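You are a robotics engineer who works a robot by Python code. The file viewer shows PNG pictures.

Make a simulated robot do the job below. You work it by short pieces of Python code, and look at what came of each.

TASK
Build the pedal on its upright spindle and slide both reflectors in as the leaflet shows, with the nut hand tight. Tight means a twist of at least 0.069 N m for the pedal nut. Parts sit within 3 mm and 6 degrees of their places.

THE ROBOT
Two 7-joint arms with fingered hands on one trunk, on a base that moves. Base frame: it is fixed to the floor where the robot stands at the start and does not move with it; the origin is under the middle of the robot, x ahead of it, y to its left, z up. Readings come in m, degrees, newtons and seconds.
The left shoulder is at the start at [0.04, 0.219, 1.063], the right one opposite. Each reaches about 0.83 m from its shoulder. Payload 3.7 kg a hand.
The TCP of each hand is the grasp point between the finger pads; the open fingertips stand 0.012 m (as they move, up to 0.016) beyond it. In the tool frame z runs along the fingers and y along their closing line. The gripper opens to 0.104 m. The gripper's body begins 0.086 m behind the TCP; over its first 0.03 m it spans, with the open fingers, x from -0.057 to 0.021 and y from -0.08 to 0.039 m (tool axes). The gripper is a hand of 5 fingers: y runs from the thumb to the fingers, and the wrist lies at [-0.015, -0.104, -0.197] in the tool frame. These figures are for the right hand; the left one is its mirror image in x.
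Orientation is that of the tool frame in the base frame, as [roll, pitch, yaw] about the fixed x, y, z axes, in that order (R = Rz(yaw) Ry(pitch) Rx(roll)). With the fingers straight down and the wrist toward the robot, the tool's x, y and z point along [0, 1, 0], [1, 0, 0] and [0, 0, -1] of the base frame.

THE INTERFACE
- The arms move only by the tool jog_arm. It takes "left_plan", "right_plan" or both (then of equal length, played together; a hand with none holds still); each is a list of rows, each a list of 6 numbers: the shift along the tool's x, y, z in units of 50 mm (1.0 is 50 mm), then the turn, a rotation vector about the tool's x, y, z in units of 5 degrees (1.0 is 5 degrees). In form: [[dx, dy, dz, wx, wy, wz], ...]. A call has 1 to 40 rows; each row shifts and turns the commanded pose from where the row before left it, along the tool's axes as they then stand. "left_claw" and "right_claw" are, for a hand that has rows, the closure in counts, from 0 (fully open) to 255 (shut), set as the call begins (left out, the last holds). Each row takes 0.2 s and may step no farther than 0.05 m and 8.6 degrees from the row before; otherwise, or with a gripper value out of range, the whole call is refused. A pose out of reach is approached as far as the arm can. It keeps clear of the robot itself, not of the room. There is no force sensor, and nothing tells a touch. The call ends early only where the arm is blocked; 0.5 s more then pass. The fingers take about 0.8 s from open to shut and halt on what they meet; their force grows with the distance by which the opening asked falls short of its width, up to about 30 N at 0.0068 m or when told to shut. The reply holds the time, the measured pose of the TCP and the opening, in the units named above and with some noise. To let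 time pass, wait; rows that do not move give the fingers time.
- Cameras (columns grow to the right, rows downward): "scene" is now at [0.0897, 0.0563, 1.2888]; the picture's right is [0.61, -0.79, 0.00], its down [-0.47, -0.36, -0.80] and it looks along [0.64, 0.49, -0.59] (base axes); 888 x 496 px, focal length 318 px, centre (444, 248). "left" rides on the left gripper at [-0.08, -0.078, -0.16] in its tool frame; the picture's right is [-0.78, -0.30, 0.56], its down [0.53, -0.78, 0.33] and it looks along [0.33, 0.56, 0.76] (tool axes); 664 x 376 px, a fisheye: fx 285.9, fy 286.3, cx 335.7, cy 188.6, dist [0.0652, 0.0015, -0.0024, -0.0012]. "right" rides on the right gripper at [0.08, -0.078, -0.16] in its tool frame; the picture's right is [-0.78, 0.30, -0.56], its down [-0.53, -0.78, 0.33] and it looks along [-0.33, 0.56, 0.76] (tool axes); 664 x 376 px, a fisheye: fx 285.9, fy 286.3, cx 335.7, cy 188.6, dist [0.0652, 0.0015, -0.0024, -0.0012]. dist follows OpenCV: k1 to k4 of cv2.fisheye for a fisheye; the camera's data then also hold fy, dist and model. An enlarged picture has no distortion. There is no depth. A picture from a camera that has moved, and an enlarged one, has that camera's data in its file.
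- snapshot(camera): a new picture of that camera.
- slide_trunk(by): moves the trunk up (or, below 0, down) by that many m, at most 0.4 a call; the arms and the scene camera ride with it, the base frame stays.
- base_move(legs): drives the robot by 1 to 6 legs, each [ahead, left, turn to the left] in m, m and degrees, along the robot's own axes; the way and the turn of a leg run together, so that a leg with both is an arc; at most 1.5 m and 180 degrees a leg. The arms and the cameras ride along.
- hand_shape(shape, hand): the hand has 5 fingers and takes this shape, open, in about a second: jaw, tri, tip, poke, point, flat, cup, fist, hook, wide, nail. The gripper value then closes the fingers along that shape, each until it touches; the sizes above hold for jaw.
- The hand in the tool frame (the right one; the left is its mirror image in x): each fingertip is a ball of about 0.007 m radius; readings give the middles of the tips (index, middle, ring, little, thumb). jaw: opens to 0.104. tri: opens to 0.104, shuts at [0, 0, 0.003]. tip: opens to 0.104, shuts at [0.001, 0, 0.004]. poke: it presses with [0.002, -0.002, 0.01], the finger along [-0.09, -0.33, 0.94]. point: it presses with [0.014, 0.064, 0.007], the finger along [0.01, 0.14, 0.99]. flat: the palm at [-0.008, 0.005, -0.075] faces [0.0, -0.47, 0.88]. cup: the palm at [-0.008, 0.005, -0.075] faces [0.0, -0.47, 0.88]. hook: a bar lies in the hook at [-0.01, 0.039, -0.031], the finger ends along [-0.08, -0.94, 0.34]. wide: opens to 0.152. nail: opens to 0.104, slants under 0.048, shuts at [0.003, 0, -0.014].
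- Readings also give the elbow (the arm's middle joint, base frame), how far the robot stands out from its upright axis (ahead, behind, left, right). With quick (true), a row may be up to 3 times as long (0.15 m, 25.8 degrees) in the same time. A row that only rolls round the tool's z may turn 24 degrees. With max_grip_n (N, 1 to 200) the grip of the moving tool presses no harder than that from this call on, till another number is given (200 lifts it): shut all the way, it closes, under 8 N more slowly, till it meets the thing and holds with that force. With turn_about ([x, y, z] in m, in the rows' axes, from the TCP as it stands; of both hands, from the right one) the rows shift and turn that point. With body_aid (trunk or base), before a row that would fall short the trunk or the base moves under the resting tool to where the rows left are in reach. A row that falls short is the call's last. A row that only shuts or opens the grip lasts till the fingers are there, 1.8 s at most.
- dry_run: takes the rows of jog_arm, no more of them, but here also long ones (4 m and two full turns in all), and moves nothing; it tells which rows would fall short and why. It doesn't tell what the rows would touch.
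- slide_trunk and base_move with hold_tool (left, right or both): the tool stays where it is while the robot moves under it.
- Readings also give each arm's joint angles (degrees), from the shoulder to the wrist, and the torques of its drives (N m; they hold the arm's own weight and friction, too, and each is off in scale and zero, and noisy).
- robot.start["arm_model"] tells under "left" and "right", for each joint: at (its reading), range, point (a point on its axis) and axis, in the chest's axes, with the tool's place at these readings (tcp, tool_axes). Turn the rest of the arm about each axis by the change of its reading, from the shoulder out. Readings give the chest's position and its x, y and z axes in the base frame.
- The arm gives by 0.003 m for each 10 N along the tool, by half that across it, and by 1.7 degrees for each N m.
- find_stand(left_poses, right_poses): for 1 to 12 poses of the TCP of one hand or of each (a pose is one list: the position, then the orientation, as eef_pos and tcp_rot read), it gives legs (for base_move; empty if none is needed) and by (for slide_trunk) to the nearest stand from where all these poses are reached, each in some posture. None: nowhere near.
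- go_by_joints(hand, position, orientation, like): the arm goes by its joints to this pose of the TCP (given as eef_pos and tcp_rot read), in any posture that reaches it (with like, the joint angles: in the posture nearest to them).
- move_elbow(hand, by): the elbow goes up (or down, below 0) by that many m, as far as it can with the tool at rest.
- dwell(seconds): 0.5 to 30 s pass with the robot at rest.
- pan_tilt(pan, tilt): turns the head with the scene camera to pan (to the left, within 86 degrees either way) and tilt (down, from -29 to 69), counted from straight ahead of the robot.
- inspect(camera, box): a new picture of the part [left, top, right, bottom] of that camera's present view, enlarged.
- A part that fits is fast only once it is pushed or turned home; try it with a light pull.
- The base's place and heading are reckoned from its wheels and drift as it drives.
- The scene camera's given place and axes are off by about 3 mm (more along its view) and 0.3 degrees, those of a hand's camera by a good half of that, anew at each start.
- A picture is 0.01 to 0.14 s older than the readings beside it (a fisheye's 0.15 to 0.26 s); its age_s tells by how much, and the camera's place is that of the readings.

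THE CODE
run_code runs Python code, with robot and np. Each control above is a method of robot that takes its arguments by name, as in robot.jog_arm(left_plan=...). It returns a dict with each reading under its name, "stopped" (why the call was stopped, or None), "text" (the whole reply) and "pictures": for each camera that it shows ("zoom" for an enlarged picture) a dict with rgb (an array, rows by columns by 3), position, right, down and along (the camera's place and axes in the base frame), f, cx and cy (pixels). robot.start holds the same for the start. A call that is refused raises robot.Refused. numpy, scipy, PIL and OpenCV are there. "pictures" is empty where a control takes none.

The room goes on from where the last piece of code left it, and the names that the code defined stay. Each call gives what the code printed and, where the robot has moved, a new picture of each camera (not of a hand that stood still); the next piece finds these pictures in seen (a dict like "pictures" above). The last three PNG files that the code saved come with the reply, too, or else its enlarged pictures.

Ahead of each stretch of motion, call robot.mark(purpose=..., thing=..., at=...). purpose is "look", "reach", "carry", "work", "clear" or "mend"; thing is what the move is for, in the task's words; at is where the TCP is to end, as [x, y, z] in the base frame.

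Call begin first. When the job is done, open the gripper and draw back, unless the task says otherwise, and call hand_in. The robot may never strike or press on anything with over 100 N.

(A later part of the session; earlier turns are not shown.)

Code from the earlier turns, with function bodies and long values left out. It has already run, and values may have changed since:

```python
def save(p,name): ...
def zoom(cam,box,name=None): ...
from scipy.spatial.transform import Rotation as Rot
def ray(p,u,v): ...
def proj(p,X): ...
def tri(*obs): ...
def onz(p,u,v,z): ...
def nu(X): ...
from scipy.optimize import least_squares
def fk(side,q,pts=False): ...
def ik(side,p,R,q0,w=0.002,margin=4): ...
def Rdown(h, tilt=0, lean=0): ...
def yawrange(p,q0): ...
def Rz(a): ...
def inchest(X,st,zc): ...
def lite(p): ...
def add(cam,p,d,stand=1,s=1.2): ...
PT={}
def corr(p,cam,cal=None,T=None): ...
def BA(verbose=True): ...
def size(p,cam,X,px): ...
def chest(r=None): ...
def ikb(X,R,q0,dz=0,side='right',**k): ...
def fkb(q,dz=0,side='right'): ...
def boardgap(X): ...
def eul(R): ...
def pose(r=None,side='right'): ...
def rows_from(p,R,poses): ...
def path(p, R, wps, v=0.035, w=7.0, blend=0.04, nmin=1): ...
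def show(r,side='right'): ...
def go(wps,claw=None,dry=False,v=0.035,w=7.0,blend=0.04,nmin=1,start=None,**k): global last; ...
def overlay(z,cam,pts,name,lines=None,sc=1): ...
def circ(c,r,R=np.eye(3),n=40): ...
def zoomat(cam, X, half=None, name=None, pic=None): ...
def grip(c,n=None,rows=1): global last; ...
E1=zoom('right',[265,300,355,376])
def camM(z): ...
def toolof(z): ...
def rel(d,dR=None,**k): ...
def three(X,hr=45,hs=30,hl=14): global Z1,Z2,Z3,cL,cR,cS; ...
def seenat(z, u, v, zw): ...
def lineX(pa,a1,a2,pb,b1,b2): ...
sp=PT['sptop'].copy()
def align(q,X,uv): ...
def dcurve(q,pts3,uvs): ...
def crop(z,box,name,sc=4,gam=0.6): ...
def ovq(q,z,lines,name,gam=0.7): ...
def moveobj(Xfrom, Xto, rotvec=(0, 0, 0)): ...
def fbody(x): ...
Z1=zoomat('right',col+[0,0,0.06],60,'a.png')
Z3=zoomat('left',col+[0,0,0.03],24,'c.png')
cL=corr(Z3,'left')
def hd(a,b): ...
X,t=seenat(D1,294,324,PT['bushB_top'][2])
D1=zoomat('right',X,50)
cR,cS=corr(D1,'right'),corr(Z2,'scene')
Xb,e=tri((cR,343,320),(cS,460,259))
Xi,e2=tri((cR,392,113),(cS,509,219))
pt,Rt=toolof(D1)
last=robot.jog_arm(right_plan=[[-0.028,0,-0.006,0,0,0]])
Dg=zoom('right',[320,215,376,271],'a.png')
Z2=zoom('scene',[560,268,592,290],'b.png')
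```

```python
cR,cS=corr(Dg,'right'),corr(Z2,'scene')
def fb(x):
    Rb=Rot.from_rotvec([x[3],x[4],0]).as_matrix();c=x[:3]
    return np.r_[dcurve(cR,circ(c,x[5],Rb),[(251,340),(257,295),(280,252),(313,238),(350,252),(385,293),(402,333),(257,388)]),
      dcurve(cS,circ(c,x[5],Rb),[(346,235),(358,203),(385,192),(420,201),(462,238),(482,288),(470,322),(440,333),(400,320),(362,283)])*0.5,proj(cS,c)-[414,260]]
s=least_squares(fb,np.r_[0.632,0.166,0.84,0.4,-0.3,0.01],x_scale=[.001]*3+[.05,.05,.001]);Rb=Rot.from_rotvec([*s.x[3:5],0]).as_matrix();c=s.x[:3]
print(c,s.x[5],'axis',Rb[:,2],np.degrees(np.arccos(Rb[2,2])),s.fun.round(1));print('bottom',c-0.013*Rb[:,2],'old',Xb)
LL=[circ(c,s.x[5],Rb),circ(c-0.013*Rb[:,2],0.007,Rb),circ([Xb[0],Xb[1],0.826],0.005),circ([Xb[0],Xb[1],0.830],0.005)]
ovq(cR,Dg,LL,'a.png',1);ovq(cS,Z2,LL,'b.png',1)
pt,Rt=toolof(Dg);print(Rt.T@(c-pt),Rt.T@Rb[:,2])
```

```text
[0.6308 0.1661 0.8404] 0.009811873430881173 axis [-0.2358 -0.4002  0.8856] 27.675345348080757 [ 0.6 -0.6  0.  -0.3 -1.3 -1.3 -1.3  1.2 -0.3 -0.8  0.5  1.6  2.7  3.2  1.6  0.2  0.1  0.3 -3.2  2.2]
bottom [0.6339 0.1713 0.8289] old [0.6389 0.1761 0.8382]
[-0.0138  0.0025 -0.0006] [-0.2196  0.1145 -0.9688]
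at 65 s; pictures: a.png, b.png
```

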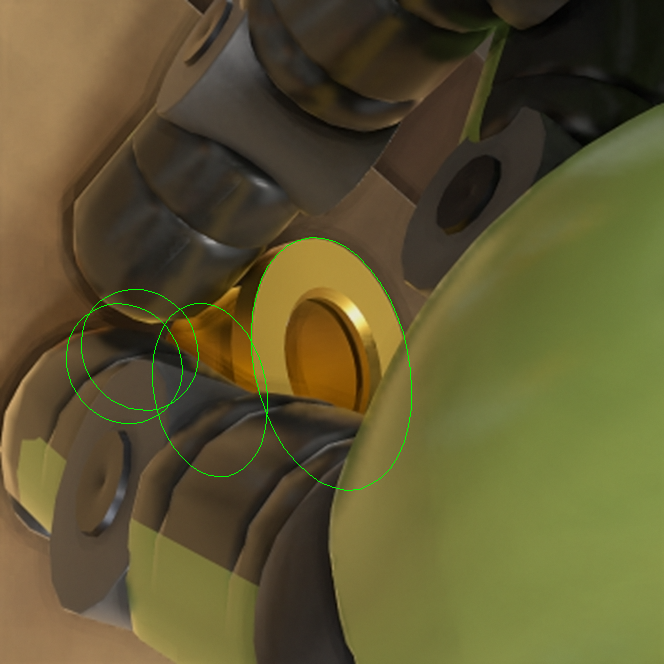

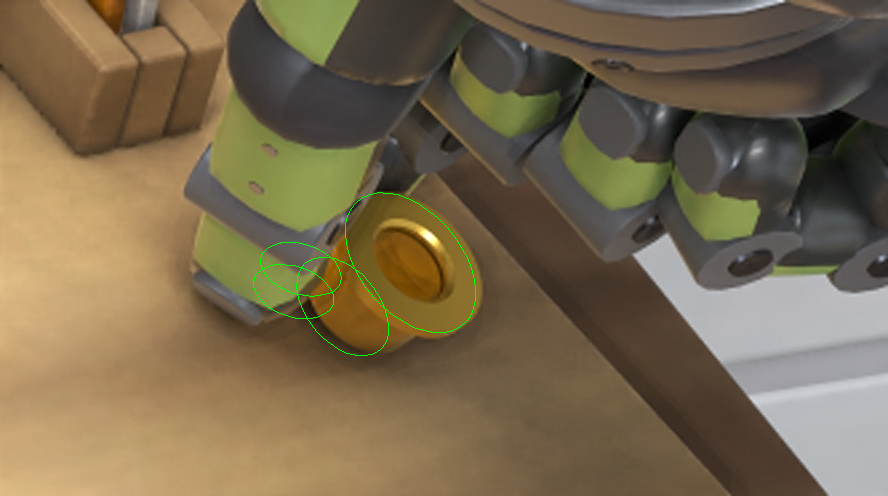

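```python
p,R=pose()
robot.mark(purpose='mend',thing='upper bushing',at=(p+[0,0,0.04]).round(4).tolist())
grip(165,rows=2)
D0=zoomat('right',c,50,'c.png')
```

```text
t 65.9 stop None pos [0.6374, 0.1763, 0.8428] rot [-180.0, -14.1, 45.1] w 0.035 q [71.6, 65.2, -73.1, 110.7, 43.6, -95.0, 114.5] tips [0.0012, 0.0248, 0.0037] [-0.0005, -0.0263, 0.0027] chest [0.0226, 0.3267, 1.0618]
at 66 s; pictures: scene, right, c.png
```

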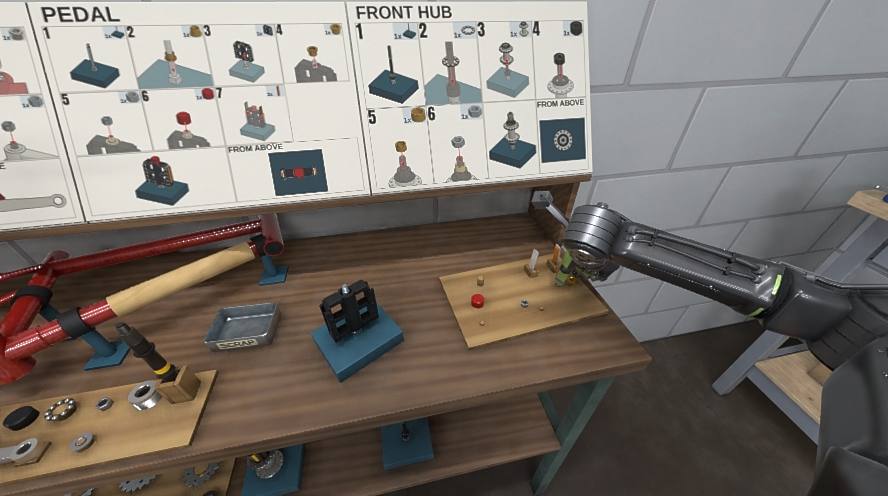

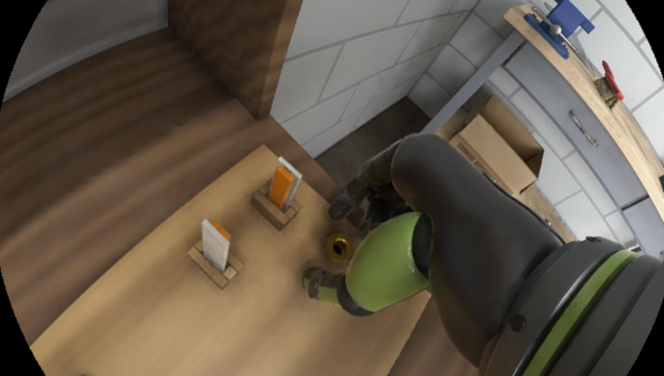

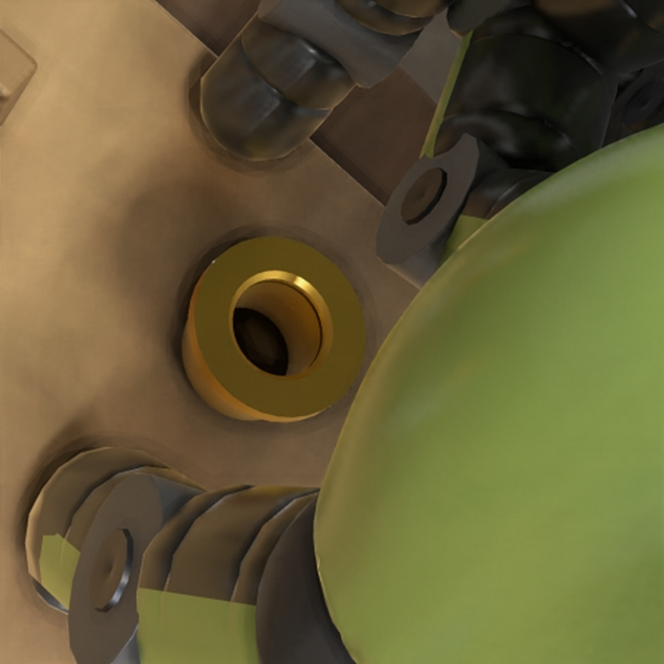

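```python
X,t=seenat(D0,279,327,PT['bushB_top'][2]);print(X,t)
RB=Rdown(-30,2)
G3=np.array([-0.002,-0.001,0.0035])
gB=X-[0,0,0.001]
go([(gB-RB@G3+[0,0,0.036],RB)],v=0.02)
last=robot.hand_shape(shape='tri',hand='right');print(last['right_fingertips'])
go([(gB-RB@G3+[0,0,0.016],RB)],claw=160,v=0.005);print(last['right_fingertips'])
D1=zoomat('right',X+[0,0,0.008],60)
pt,Rt=toolof(D1)
overlay(D1,'right',{i:pt+Rt@np.array(last['right_fingertips'][i]) for i in range(5)},'a.png')
Z2=zoomat('scene',X+[0,0,0.01],30,'b.png')
```

```text
[0.6314 0.171  0.8405] [-0.0084 -0.0005  0.0003]
t 67.2 stop None pos [0.6322, 0.1718, 0.8787] rot [179.8, -1.9, 59.8] w 0.035 q [78.5, 64.4, -73.7, 108.1, 49.6, -98.2, 92.0] tips [0.0012, 0.0248, 0.0037] [-0.0005, -0.0263, 0.0027] chest [0.0225, 0.3277, 1.0642]
err mm [-0.9818 -0.2813 -0.3784] deg [ 0.2068  0.1003 -0.1997]
[[0.0082, 0.0574, 0.0024], [-0.0095, 0.0546, 0.0048], [-0.0253, -0.0071, -0.0559], [-0.0359, -0.0079, -0.0621], [0.0004, -0.0595, 0.0017]]
t 69.8 stop None pos [0.6346, 0.1714, 0.8594] rot [179.8, -2.0, 60.2] w 0.0391 q [76.2, 64.5, -74.4, 107.9, 47.9, -95.7, 92.7] tips [0.0092, 0.0273, 0.004] [0.0004, -0.0282, 0.003] chest [0.0226, 0.3276, 1.0642]
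err mm [ 1.4182 -0.6813  0.3216] deg [ 0.193  -0.0003  0.1999]
[[0.0092, 0.0273, 0.004], [-0.0084, 0.0266, 0.0045], [-0.0248, -0.0066, -0.0556], [-0.0359, -0.0079, -0.0621], [0.0004, -0.0282, 0.003]]
at 70 s; pictures: scene, right, a.png, b.png
```

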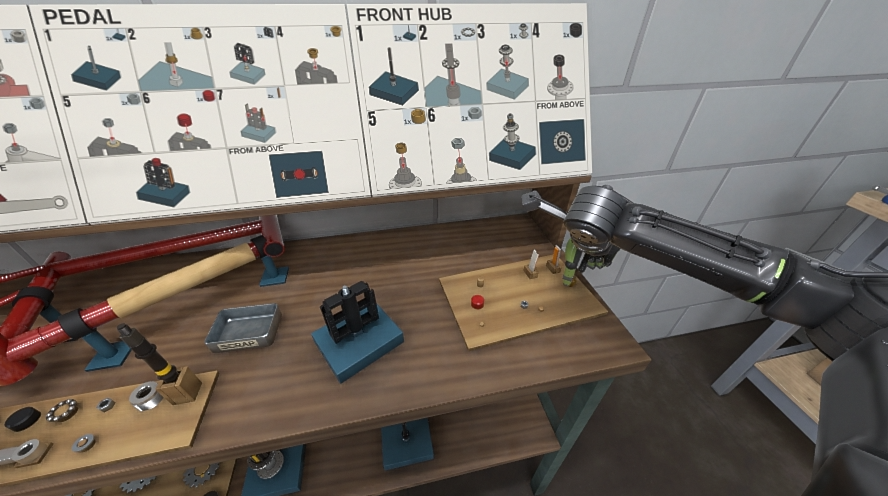

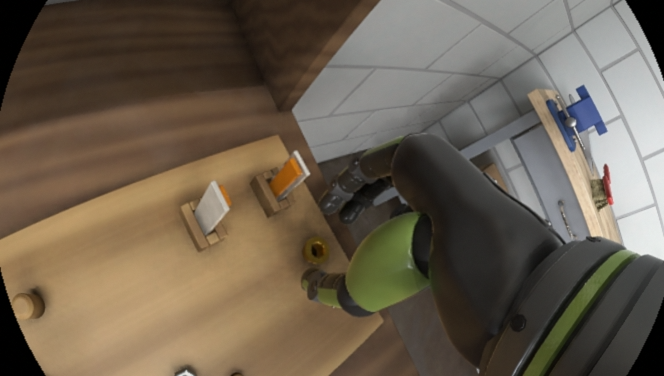

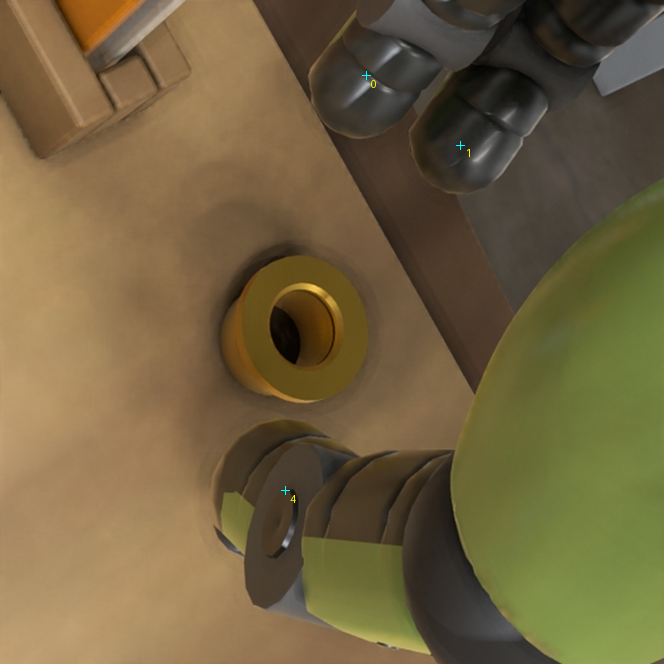

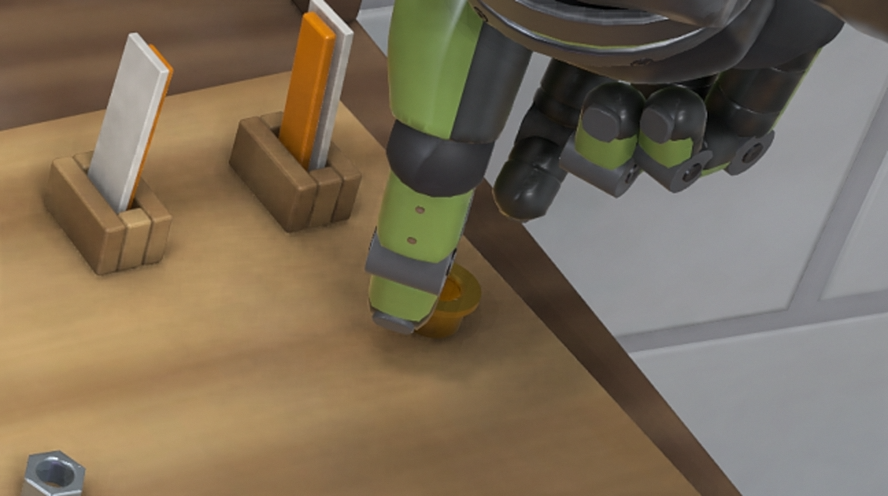

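```python
cR,cS=corr(D1,'right'),corr(Z2,'scene')
Xb,e=tri((cR,305,328),(cS,446,287));Xm,e2=tri((cR,462,141),(cS,521,194));print(Xb,e,Xm,e2)
pt,Rt=toolof(D1);tb=Rt.T@(Xb-pt);tm=Rt.T@(Xm-pt);print(tb,tm,seenat(D1,305,328,PT['bushB_top'][2]))
```

```text
[0.6322 0.1693 0.8384] [1.2302 1.2302] [0.6546 0.1502 0.8531] [0.1355 0.1355]
[-0.0038 -0.0011  0.0203] [-0.0088  0.0279  0.0056] (array([0.6315, 0.172 , 0.8414]), array([-0.0017, -0.003 ,  0.018 ]))
at 70 s; pictures: none, as the robot has not moved
```

```python
def tmove(d,**k):
    p,R=pose();return go([(p+R@np.array(d),R)],**k)
tmove([-0.003,-0.0023,0.0167],v=0.006)
D1=zoomat('right',X,55)
pt,Rt=toolof(D1)
overlay(D1,'right',{i:pt+Rt@np.array(last['right_fingertips'][i]) for i in (0,1,4)},'a.png',lines=[circ(pt+Rt@[0.0004,0,0.0023],0.0098)])
Z2=zoomat('scene',X,30,'b.png')
```

```text
t 71.0 stop None pos [0.6307, 0.1705, 0.8411] rot [179.7, -2.0, 60.2] w 0.0391 q [74.0, 64.9, -75.1, 108.7, 46.5, -94.1, 94.3] tips [0.0092, 0.0273, 0.004] [0.0004, -0.0282, 0.003] chest [0.0226, 0.3276, 1.0642]
err mm [-0.7545  0.0817 -1.4976] deg [ 0.1 -0.  -0. ]
at 71 s; pictures: scene, right, a.png, b.png
```

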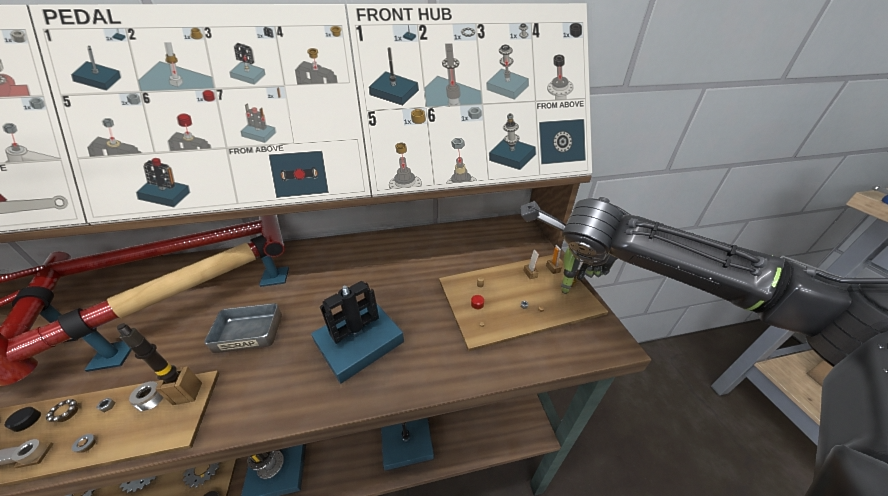

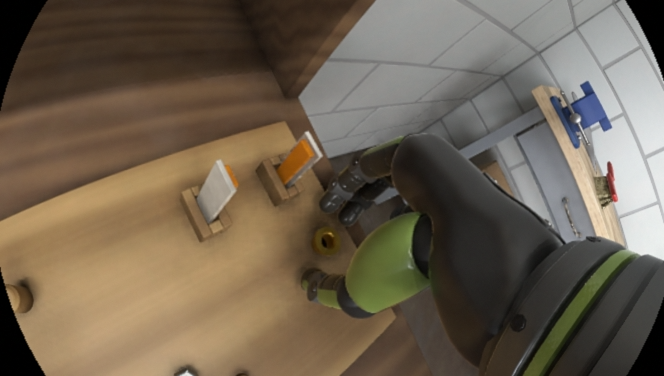

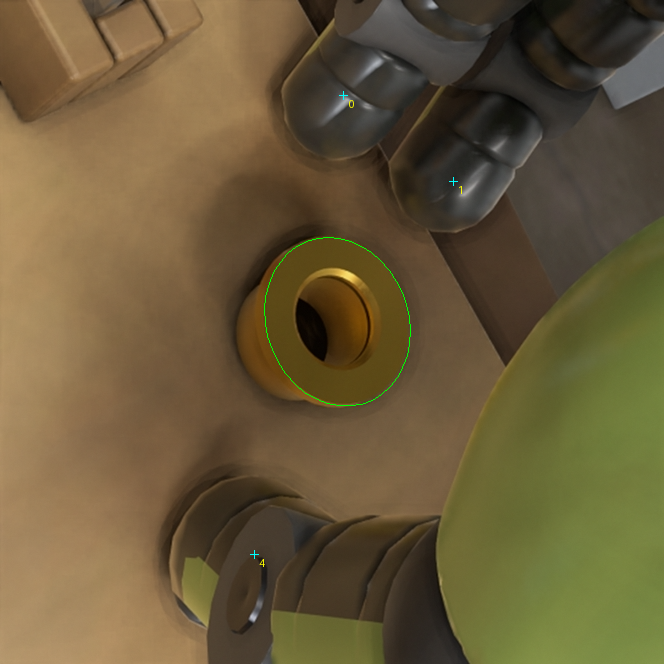

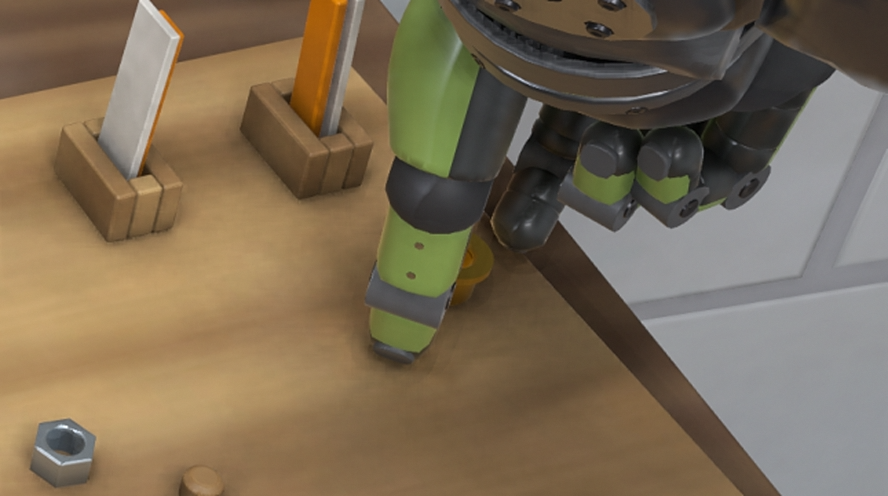

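```python
grip(255,5);print(last['right_fingertips'])
Dg=zoomat('right',X,45,'a.png')
Z2=zoomat('scene',X,24,'b.png')
```

```text
t 72.9 stop None pos [0.6308, 0.1704, 0.8412] rot [179.8, -2.0, 60.2] w 0.01 q [74.0, 64.9, -75.1, 108.7, 46.5, -94.1, 94.3] tips [0.0094, 0.0102, 0.0038] [-0.0008, -0.013, 0.0021] chest [0.0225, 0.3276, 1.0642]
[[0.0094, 0.0102, 0.0038], [-0.0093, 0.0095, 0.0035], [-0.0248, -0.0074, -0.0603], [-0.0355, -0.0069, -0.0654], [-0.0008, -0.013, 0.0021]]
at 73 s; pictures: scene, right, a.png, b.png
```

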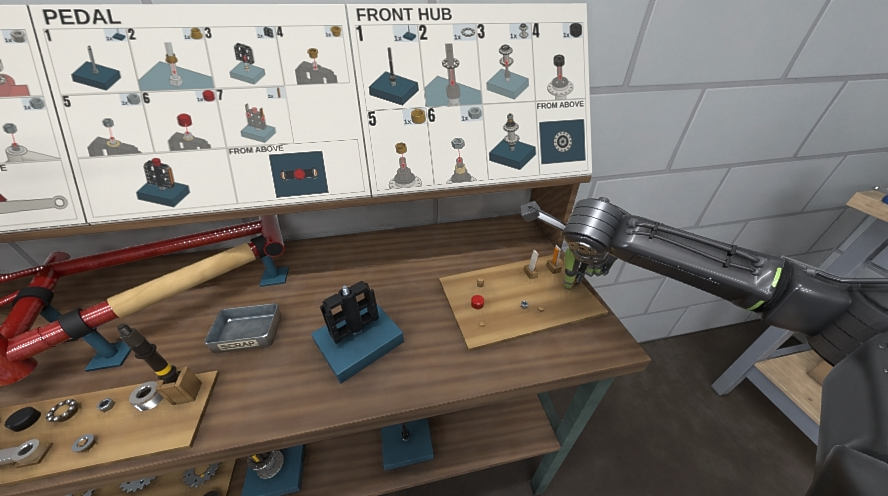

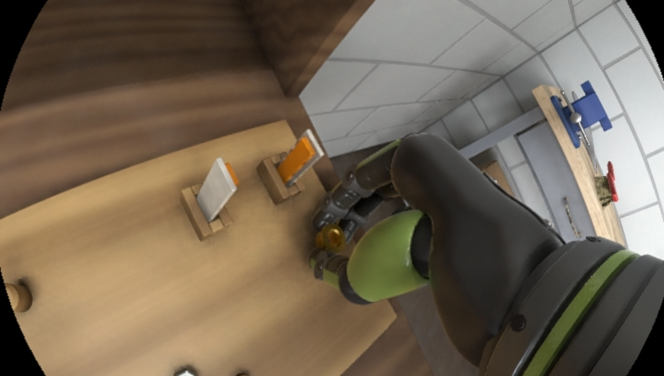

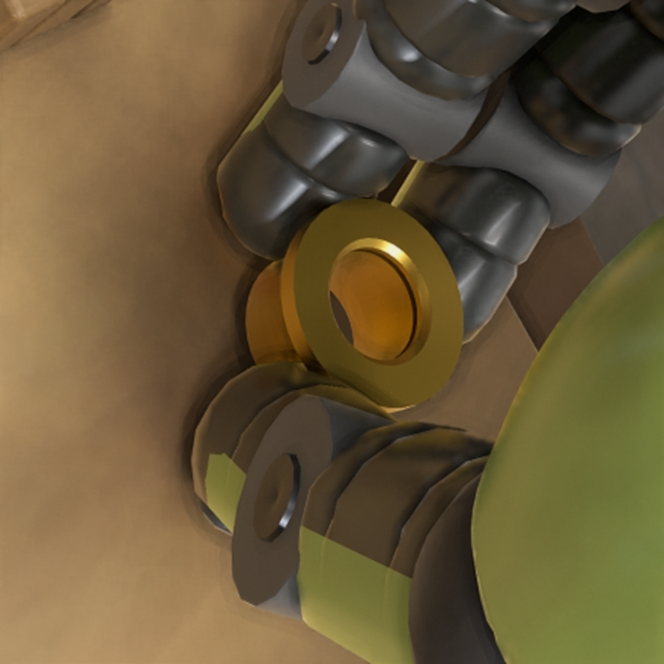

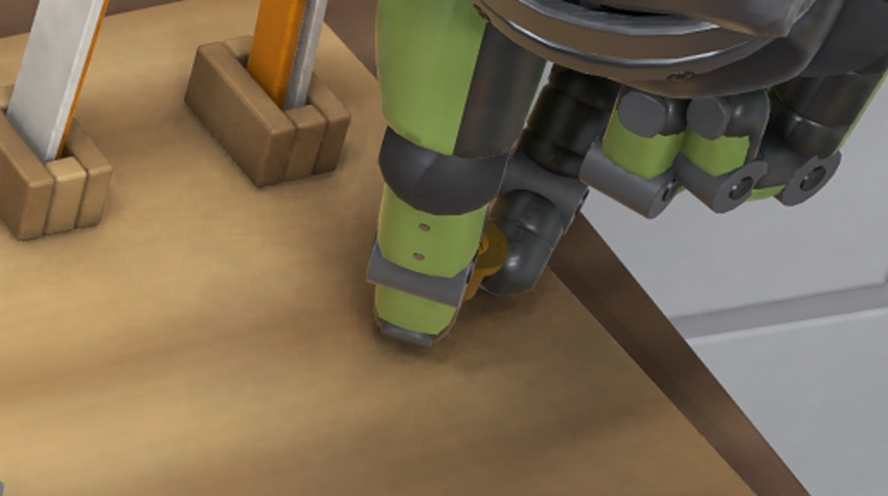

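```python
p,R=pose();RS=Rdown(75,0)
bB=np.array([0.0,0.0,0.009])
tgt=sp+[0,0,0.008]-RS@bB+[0.001,0.001,0]
robot.mark(purpose='carry',thing='upper bushing',at=(tgt-[0,0,0.017]).round(4).tolist())
go([(p+[-0.004,-0.002,0.03],R),(p+[-0.07,0.03,0.12],Rdown(-12,0)),(tgt+[0.015,-0.06,0.02],Rdown(67,0)),(tgt,RS)],v=0.035,w=7)
three(sp+[0,0,0.008],hr=45,hs=24,hl=13)
```

```text
t 77.9 stop None pos [0.433, 0.5502, 0.9761] rot [179.8, -0.1, 164.9] w 0.0086 q [88.1, 21.3, -67.9, 100.8, 75.5, -77.9, 26.7] tips [0.0097, 0.0091, 0.004] [0.0008, -0.0137, 0.0032] chest [0.0223, 0.3293, 1.0686]
err mm [0.1308 0.2803 2.0844] deg [ 0.2001 -0.0998 -0.1002]
at 78 s; pictures: scene, right, a.png, b.png, c.png
```

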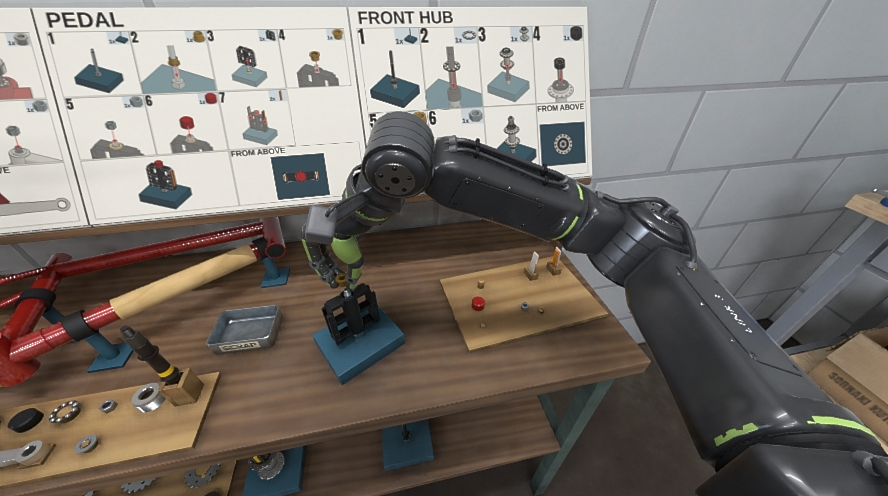

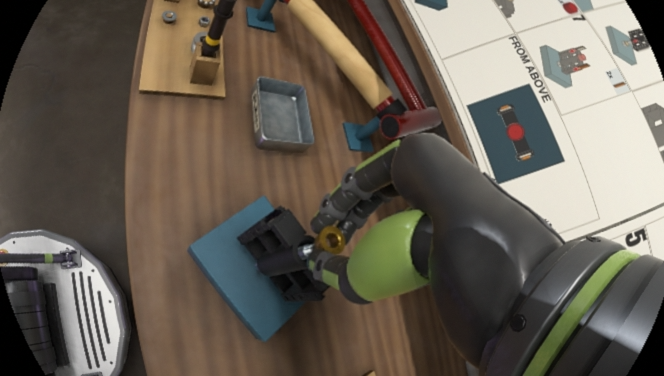

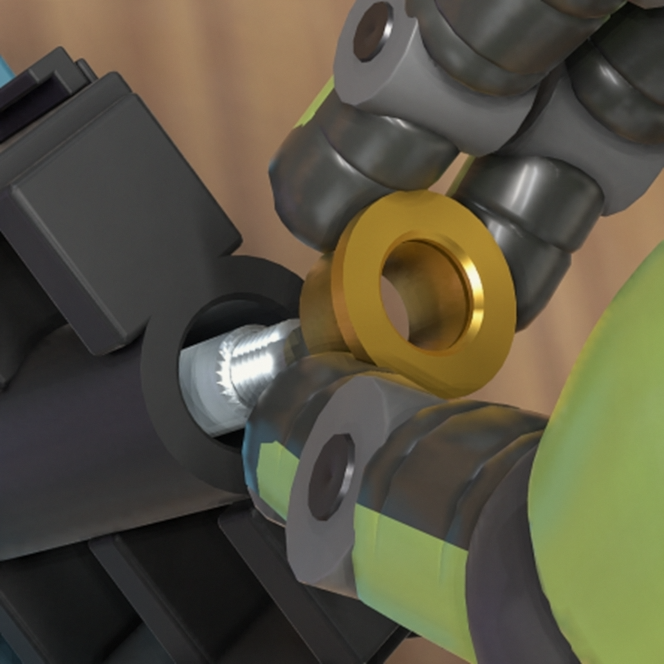

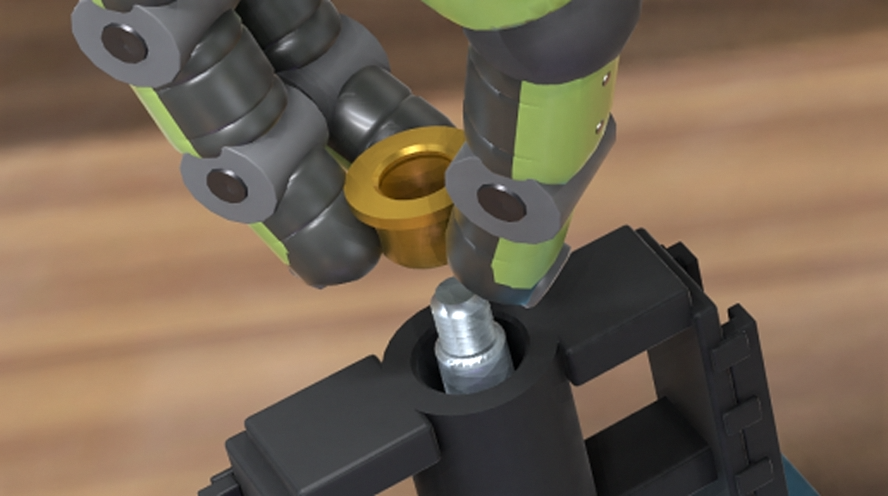

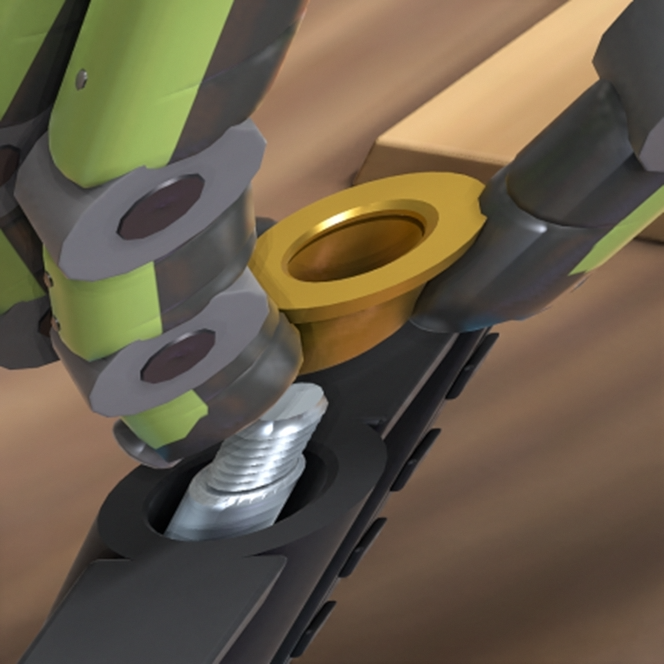

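```python
def shift(q,d):
    q=dict(q);q['position']=q['position']+q['right']*d[0]+q['down']*d[1];return q
qS=align(cS,sp,(458,291));qL=align(cL,sp,(296,402))
def ff(x):
    Rb=Rot.from_rotvec([x[3],x[4],0]).as_matrix();c=x[:3];h=x[5:8];qR=shift(cR,x[8:10]);bot=c-Rb[:,2]*x[10]
    return np.r_[proj(qR,c)-[431,293],proj(qS,c)-[421,172],proj(qL,c)-[363,241],
      dcurve(qR,circ(c,0.0098,Rb),[(345,270),(360,215),(410,190),(470,207),(508,270),(514,335),(490,385)])*.7,
      dcurve(qR,circ(bot,0.0068,Rb),[(300,310),(303,280),(320,257),(305,340)])*.7,
      dcurve(qS,circ(bot,0.0068,Rb),[(384,252),(400,265),(425,268),(448,261)])*.7,
      dcurve(qL,circ(bot,0.0068,Rb),[(305,374),(345,362),(385,339),(408,317)])*.7,
      dcurve(qR,circ(h,0.012),[(141,370),(152,430),(190,478),(230,491),(245,254),(290,268)])*.7,
      dcurve(qS,circ(h,0.012),[(383,365),(395,335),(425,310),(420,411),(460,415),(510,402),(548,370)])*.7,
      dcurve(qL,circ(h,0.012),[(98,525),(110,490),(140,467),(130,555),(200,562),(320,535),(370,490),(385,450)])*.5,
      (proj(qR,sp-[0,0,0.0105])-[253,367])*.3]
s=least_squares(ff,np.r_[sp+[0,0,0.022],0,0,sp-[0,0,0.012],0,0,0.013],x_scale=0.001)
x=s.x;Rb=Rot.from_rotvec([x[3],x[4],0]).as_matrix();c=x[:3];bot=c-Rb[:,2]*x[10];h=x[5:8];qR=shift(cR,x[8:10])
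print('top',(c-sp)*1000,'bot',(bot-sp)*1000,'tilt',np.degrees(x[3:5]),'hub',(h-sp)*1000,x[8:]*1000,s.fun.round(1))
LL=[circ(c,0.0098,Rb),circ(bot,0.0068,Rb),circ(h,0.012),circ(sp,0.003),circ(sp-[0,0,0.0105],0.005)]
ovq(qR,Z1,LL,'a.png',1);ovq(qS,Z2,LL,'b.png',1);ovq(qL,Z3,LL,'c.png',1)
```

```text
top [ 0.6775  1.8755 22.4635] bot [-0.0019  1.6234 10.5228] tilt [-1.2082  3.2558] hub [  0.0133   0.5942 -12.9091] [-0.4243 -1.7419 11.9626] [ 0.4 -0.1 -4.1  0.4 -0.1 -2.5 -0.   3.   0.3  2.8  0.7  2.2  3.6 -0.2  1.7  1.8  0.   0.5 -0.6 -0.7 -2.   0.7  0.6 -0.1  2.3 -1.2  2.9  6.2  4.7  3.1  5.3
  2.5  2.3  1.5  1.3  0.9  1.9  2.3  3.4  4.7  2.7 -1.2 -1.9  2.  -0.6  1.4 -0.3  1.2]
at 78 s; pictures: a.png, b.png, c.png
```

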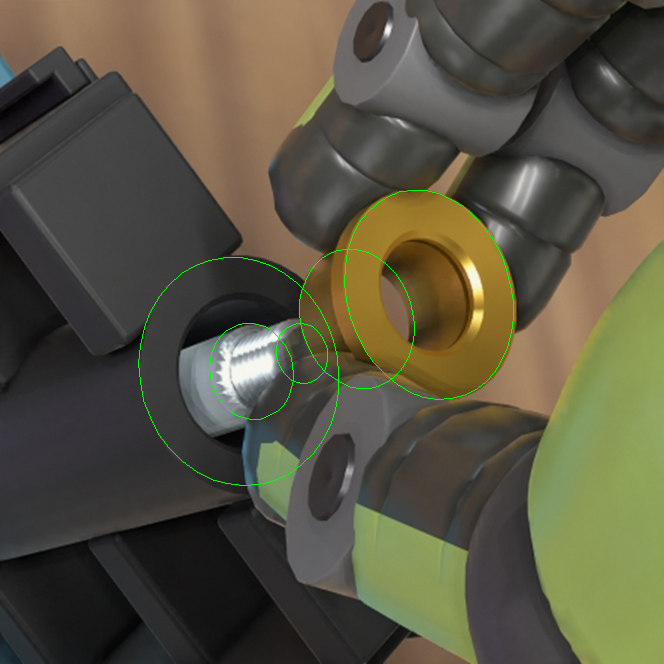

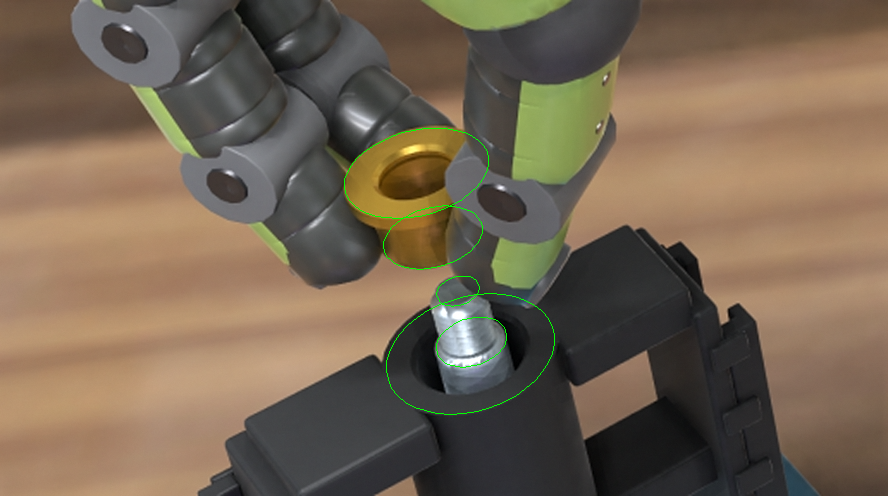

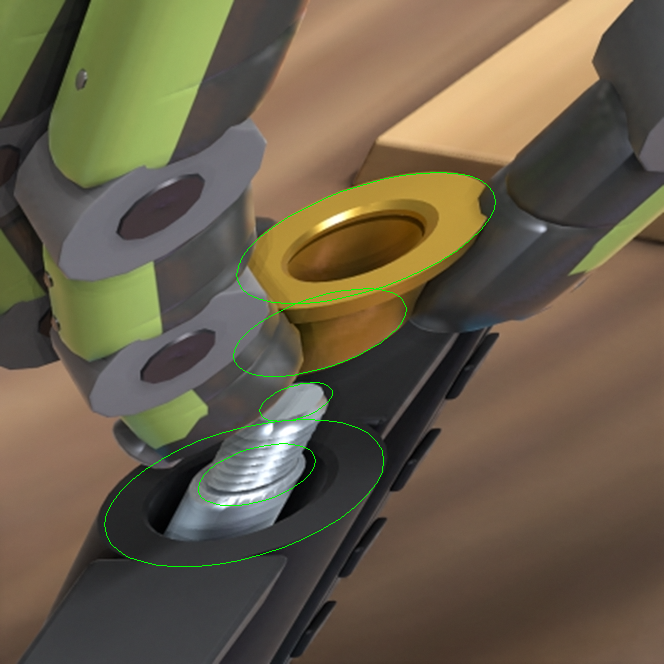

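```python
p1,R1=moveobj(bot,sp+[0,0.0002,0.005],(1.0,-2.8,0))
go([(p1,R1),(p1-[0,0,0.0135],R1)],v=0.004,blend=0.002)
three(sp+[0,0,-0.004],hr=45,hs=24,hl=13)
```

```text
t 79.5 stop None pos [0.4319, 0.548, 0.957] rot [178.3, 2.1, 164.9] w 0.0085 q [86.1, 22.5, -69.4, 104.4, 70.9, -76.1, 28.3] tips [0.0097, 0.0091, 0.004] [0.0008, -0.0137, 0.0032] chest [0.0225, 0.3294, 1.0686]
err mm [-0.6825 -0.6269 -0.115 ] deg [-0.1945 -0.2434  0.0255]
at 79 s; pictures: scene, right, a.png, b.png, c.png
```

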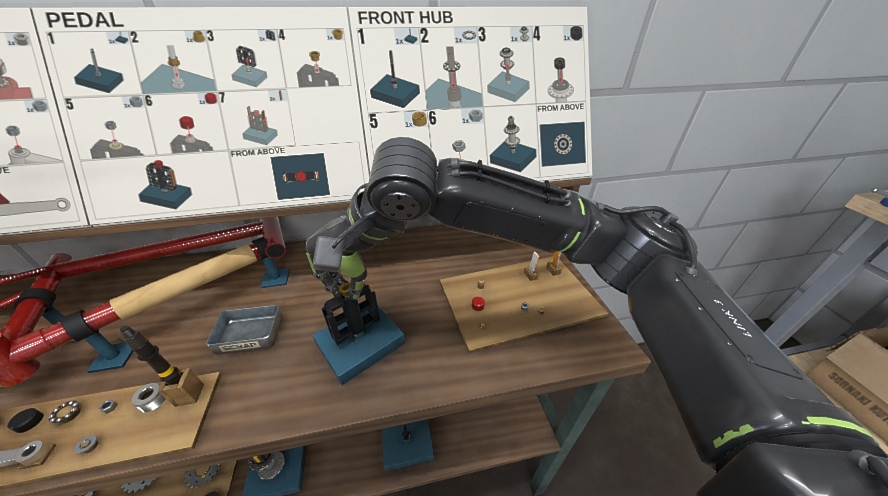

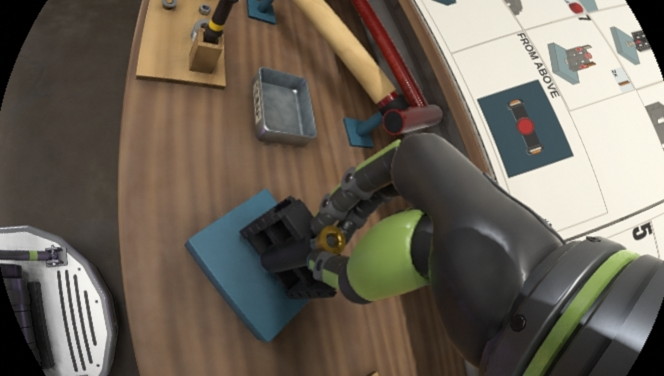

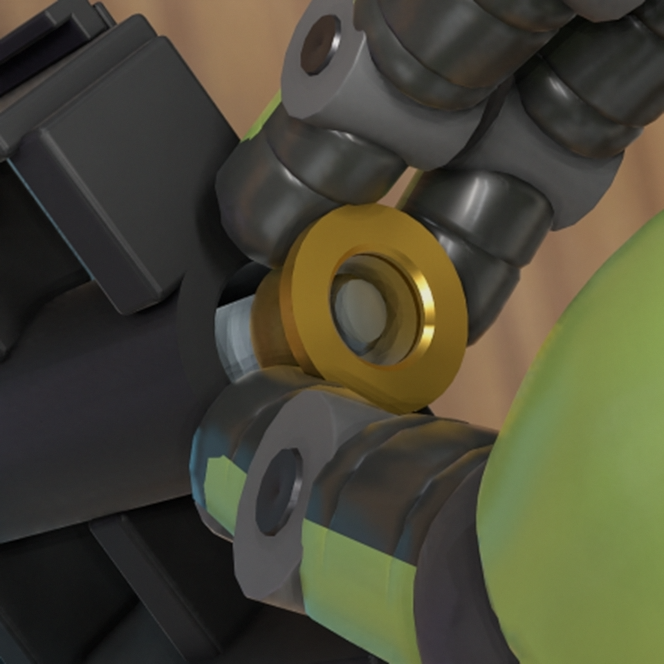

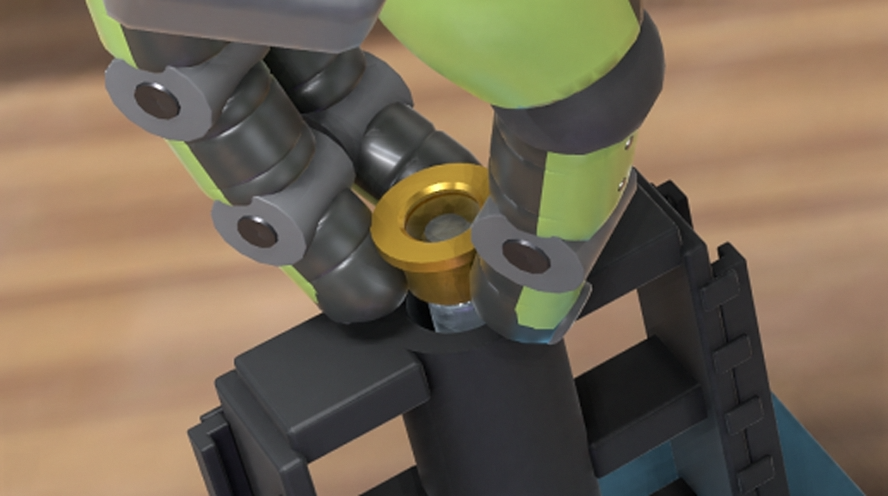

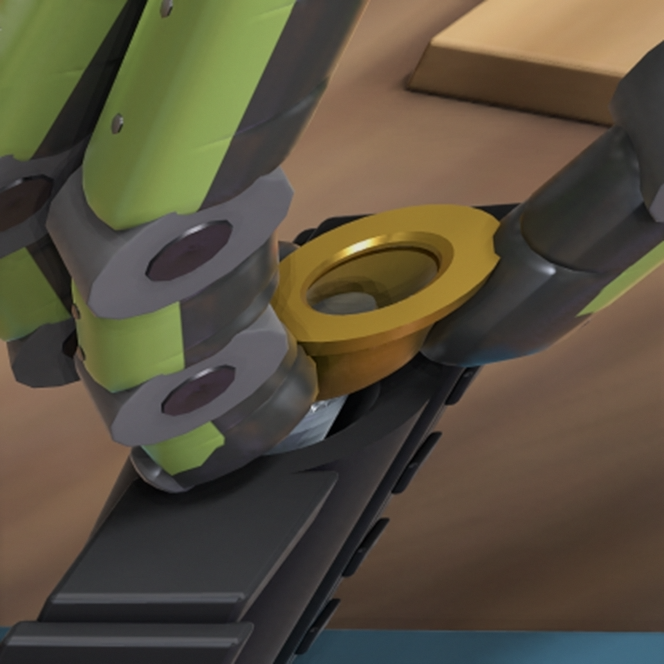

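```python
p,R=pose()
last=robot.jog_arm(right_plan=rows_from(p,R,[(p+[0.0002,0.0007,0.0003],R)]*1)+[[0]*6],right_claw=180);show(last)
three(sp+[0,0,-0.008],hr=45,hs=24,hl=13)
```

```text
t 81.2 stop None pos [0.4321, 0.5483, 0.9572] rot [178.3, 2.1, 164.9] w 0.0303 q [86.1, 22.4, -69.4, 104.3, 70.9, -76.1, 28.2] tips [0.0093, 0.0214, 0.0037] [0.0001, -0.0236, 0.004] chest [0.0223, 0.3293, 1.0686]
at 81 s; pictures: scene, right, a.png, b.png, c.png
```

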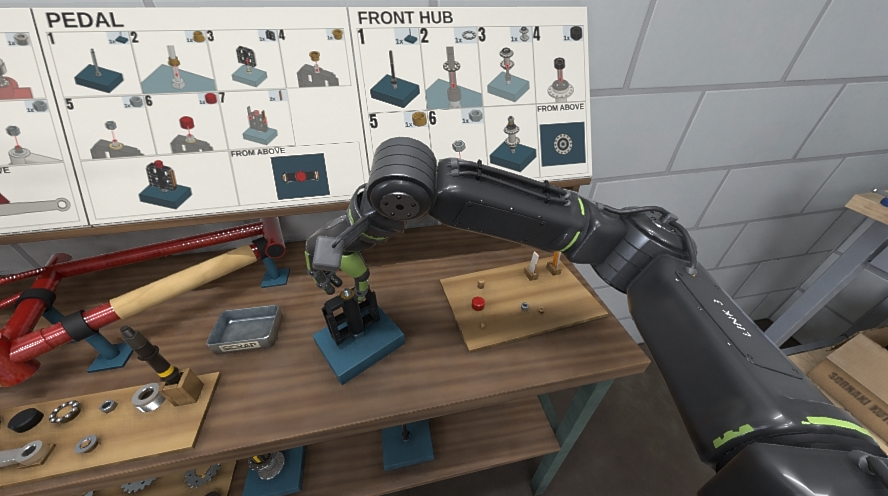

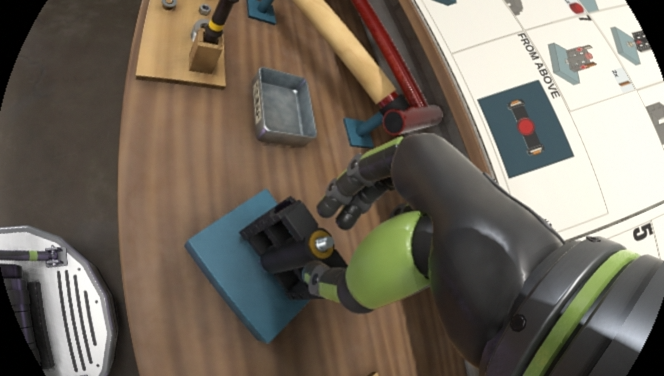

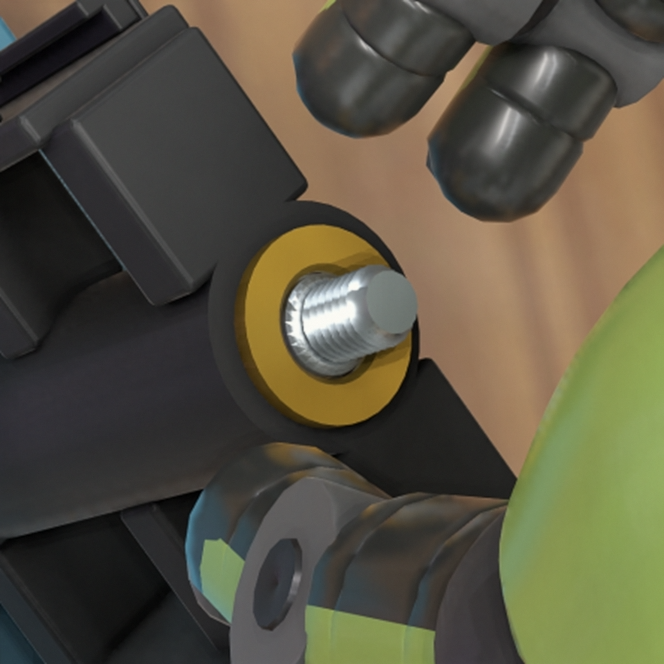

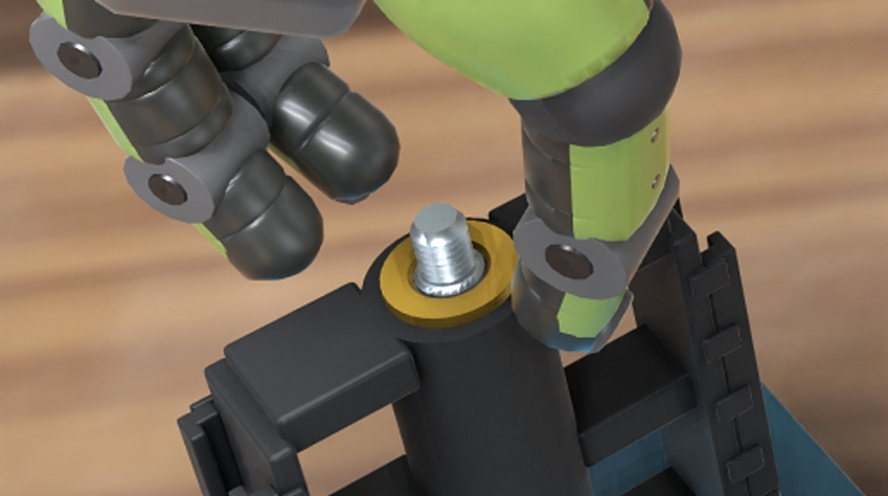

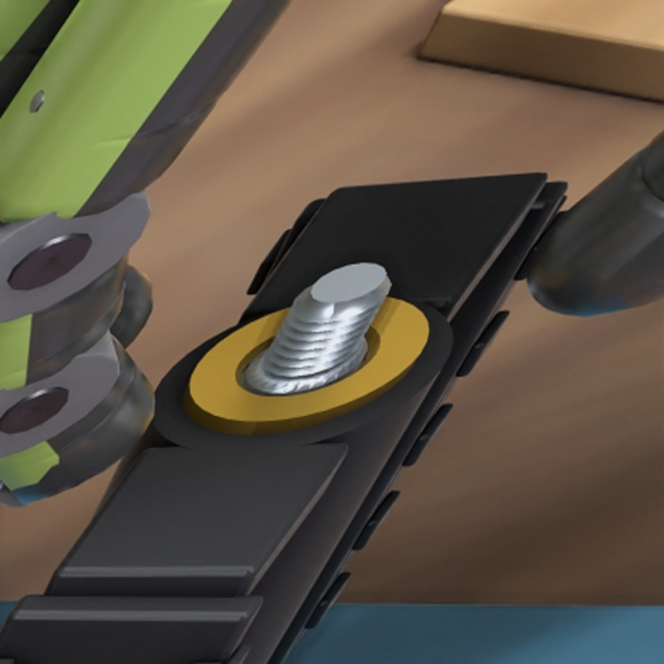

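```python
def three_obs(): pass
Xs,e=tri((cR,391,300),(cS,439,218),(cL,349,282));print('tip',Xs,e)
Xf,e=tri((cR,329,326),(cS,448,270),(cL,309,358));print('flange',Xf,e)
pt,Rt=toolof(Z1);print('tool from cam',pt,'reading',pose()[0])
q=corr(E1,'right');cs=np.array([onz(q,u,v,0.8362) for u,v in [(230,145),(302,192),(298,288),(219,341),(144,291),(153,192)]]);cc=cs.mean(0)
ang=np.degrees(np.arctan2(*(cs-cc)[:,1::-1].T));print(cc,np.linalg.norm(cs-cc,axis=1),ang,(ang%60))
print(last['text'])
p,R=pose()
for h0,h1 in((75,200),(75,-80)):
    go([(np.r_[sp[:2],0.965],Rdown(h0)),(np.r_[sp[:2],0.965],Rdown(h1))] if abs(h1-h0)<179 else [],dry=True,w=8)
```

```text
tip [0.4314 0.5484 0.9585] [0.5112 0.6442 0.5029]
flange [0.4311 0.5484 0.9482] [0.1057 0.5859 0.4817]
tool from cam [0.432  0.5494 0.9579] reading [0.4321 0.5483 0.9572]
[0.5576 0.2648 0.8362] [0.0075 0.0075 0.0074 0.0075 0.0075 0.0074] [  -8.9707  -69.3927 -128.7078  170.8256  110.6799   50.5477] [51.0293 50.6073 51.2922 50.8256 50.6799 50.5477]
clock: 81.2
left_eef_pos: [0.1324, 0.8822, 1.1585]
left_tcp_rot: [179.9, 0.1, 113.4]
left_gripper_width: 0.1037
left_shape: jaw
left_fingertips: [[-0.0064, 0.0576, 0.0032], [0.0106, 0.0587, 0.0039], [0.0282, 0.0606, -0.0001], [0.0431, 0.0568, -0.0181], [0.0003, -0.0592, 0.0015]]
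left_joint angles: [35.6, 113.9, 2.9, 99.0, 113.8, -87.6, 9.4]
left_joint torques: [2.46, 9.8, 5.88, -2.2, -0.07, 0.65, -0.12]
left_elbow: [-0.1972, 0.7886, 1.1883]
right_eef_pos: [0.4321, 0.5483, 0.9572]
right_tcp_rot: [178.3, 2.1, 164.9]
right_gripper_width: 0.0303
right_shape: tri
right_fingertips: [[0.0093, 0.0214, 0.0037], [-0.009, 0.0228, 0.0045], [-0.0246, -0.0071, -0.0547], [-0.0364, -0.0064, -0.0629], [0.0001, -0.0236, 0.004]]
right_joint angles: [86.1, 22.4, -69.4, 104.3, 70.9, -76.1, 28.2]
right_joint torques: [14.9, -1.37, 6.61, -0.62, -0.31, 0.64, 0.04]
right_elbow: [0.4617, 0.164, 1.0574]
right joints allow a turn about the tool's z of: [160.0, -130.0]
trunk travel left (down, up): [-0.306, 0.165]
robot x, y, heading: [0.0179, 0.3276, 23.5]
stands out: [0.523, 0.396, 0.579, 0.388]
chest position: [0.0223, 0.3293, 1.0686]
chest axes: [[0.9175, 0.3978, -0.0007], [-0.3978, 0.9175, -0.0018], [-0.0001, 0.0019, 1.0]]
head pan, tilt: [-13.9, 38.0]
every row is in reach
right fingertips at the last pose, as now bent (base frame): [[0.414, 0.533, 0.961], [0.408, 0.55, 0.961], [0.43, 0.575, 1.02], [0.425, 0.586, 1.028], [0.453, 0.557, 0.962]]
every row is in reach
right fingertips at the last pose, as now bent (base frame): [[0.444, 0.529, 0.961], [0.427, 0.526, 0.961], [0.406, 0.551, 1.02], [0.394, 0.549, 1.028], [0.428, 0.572, 0.962]]
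at 81 s; pictures: scene
```

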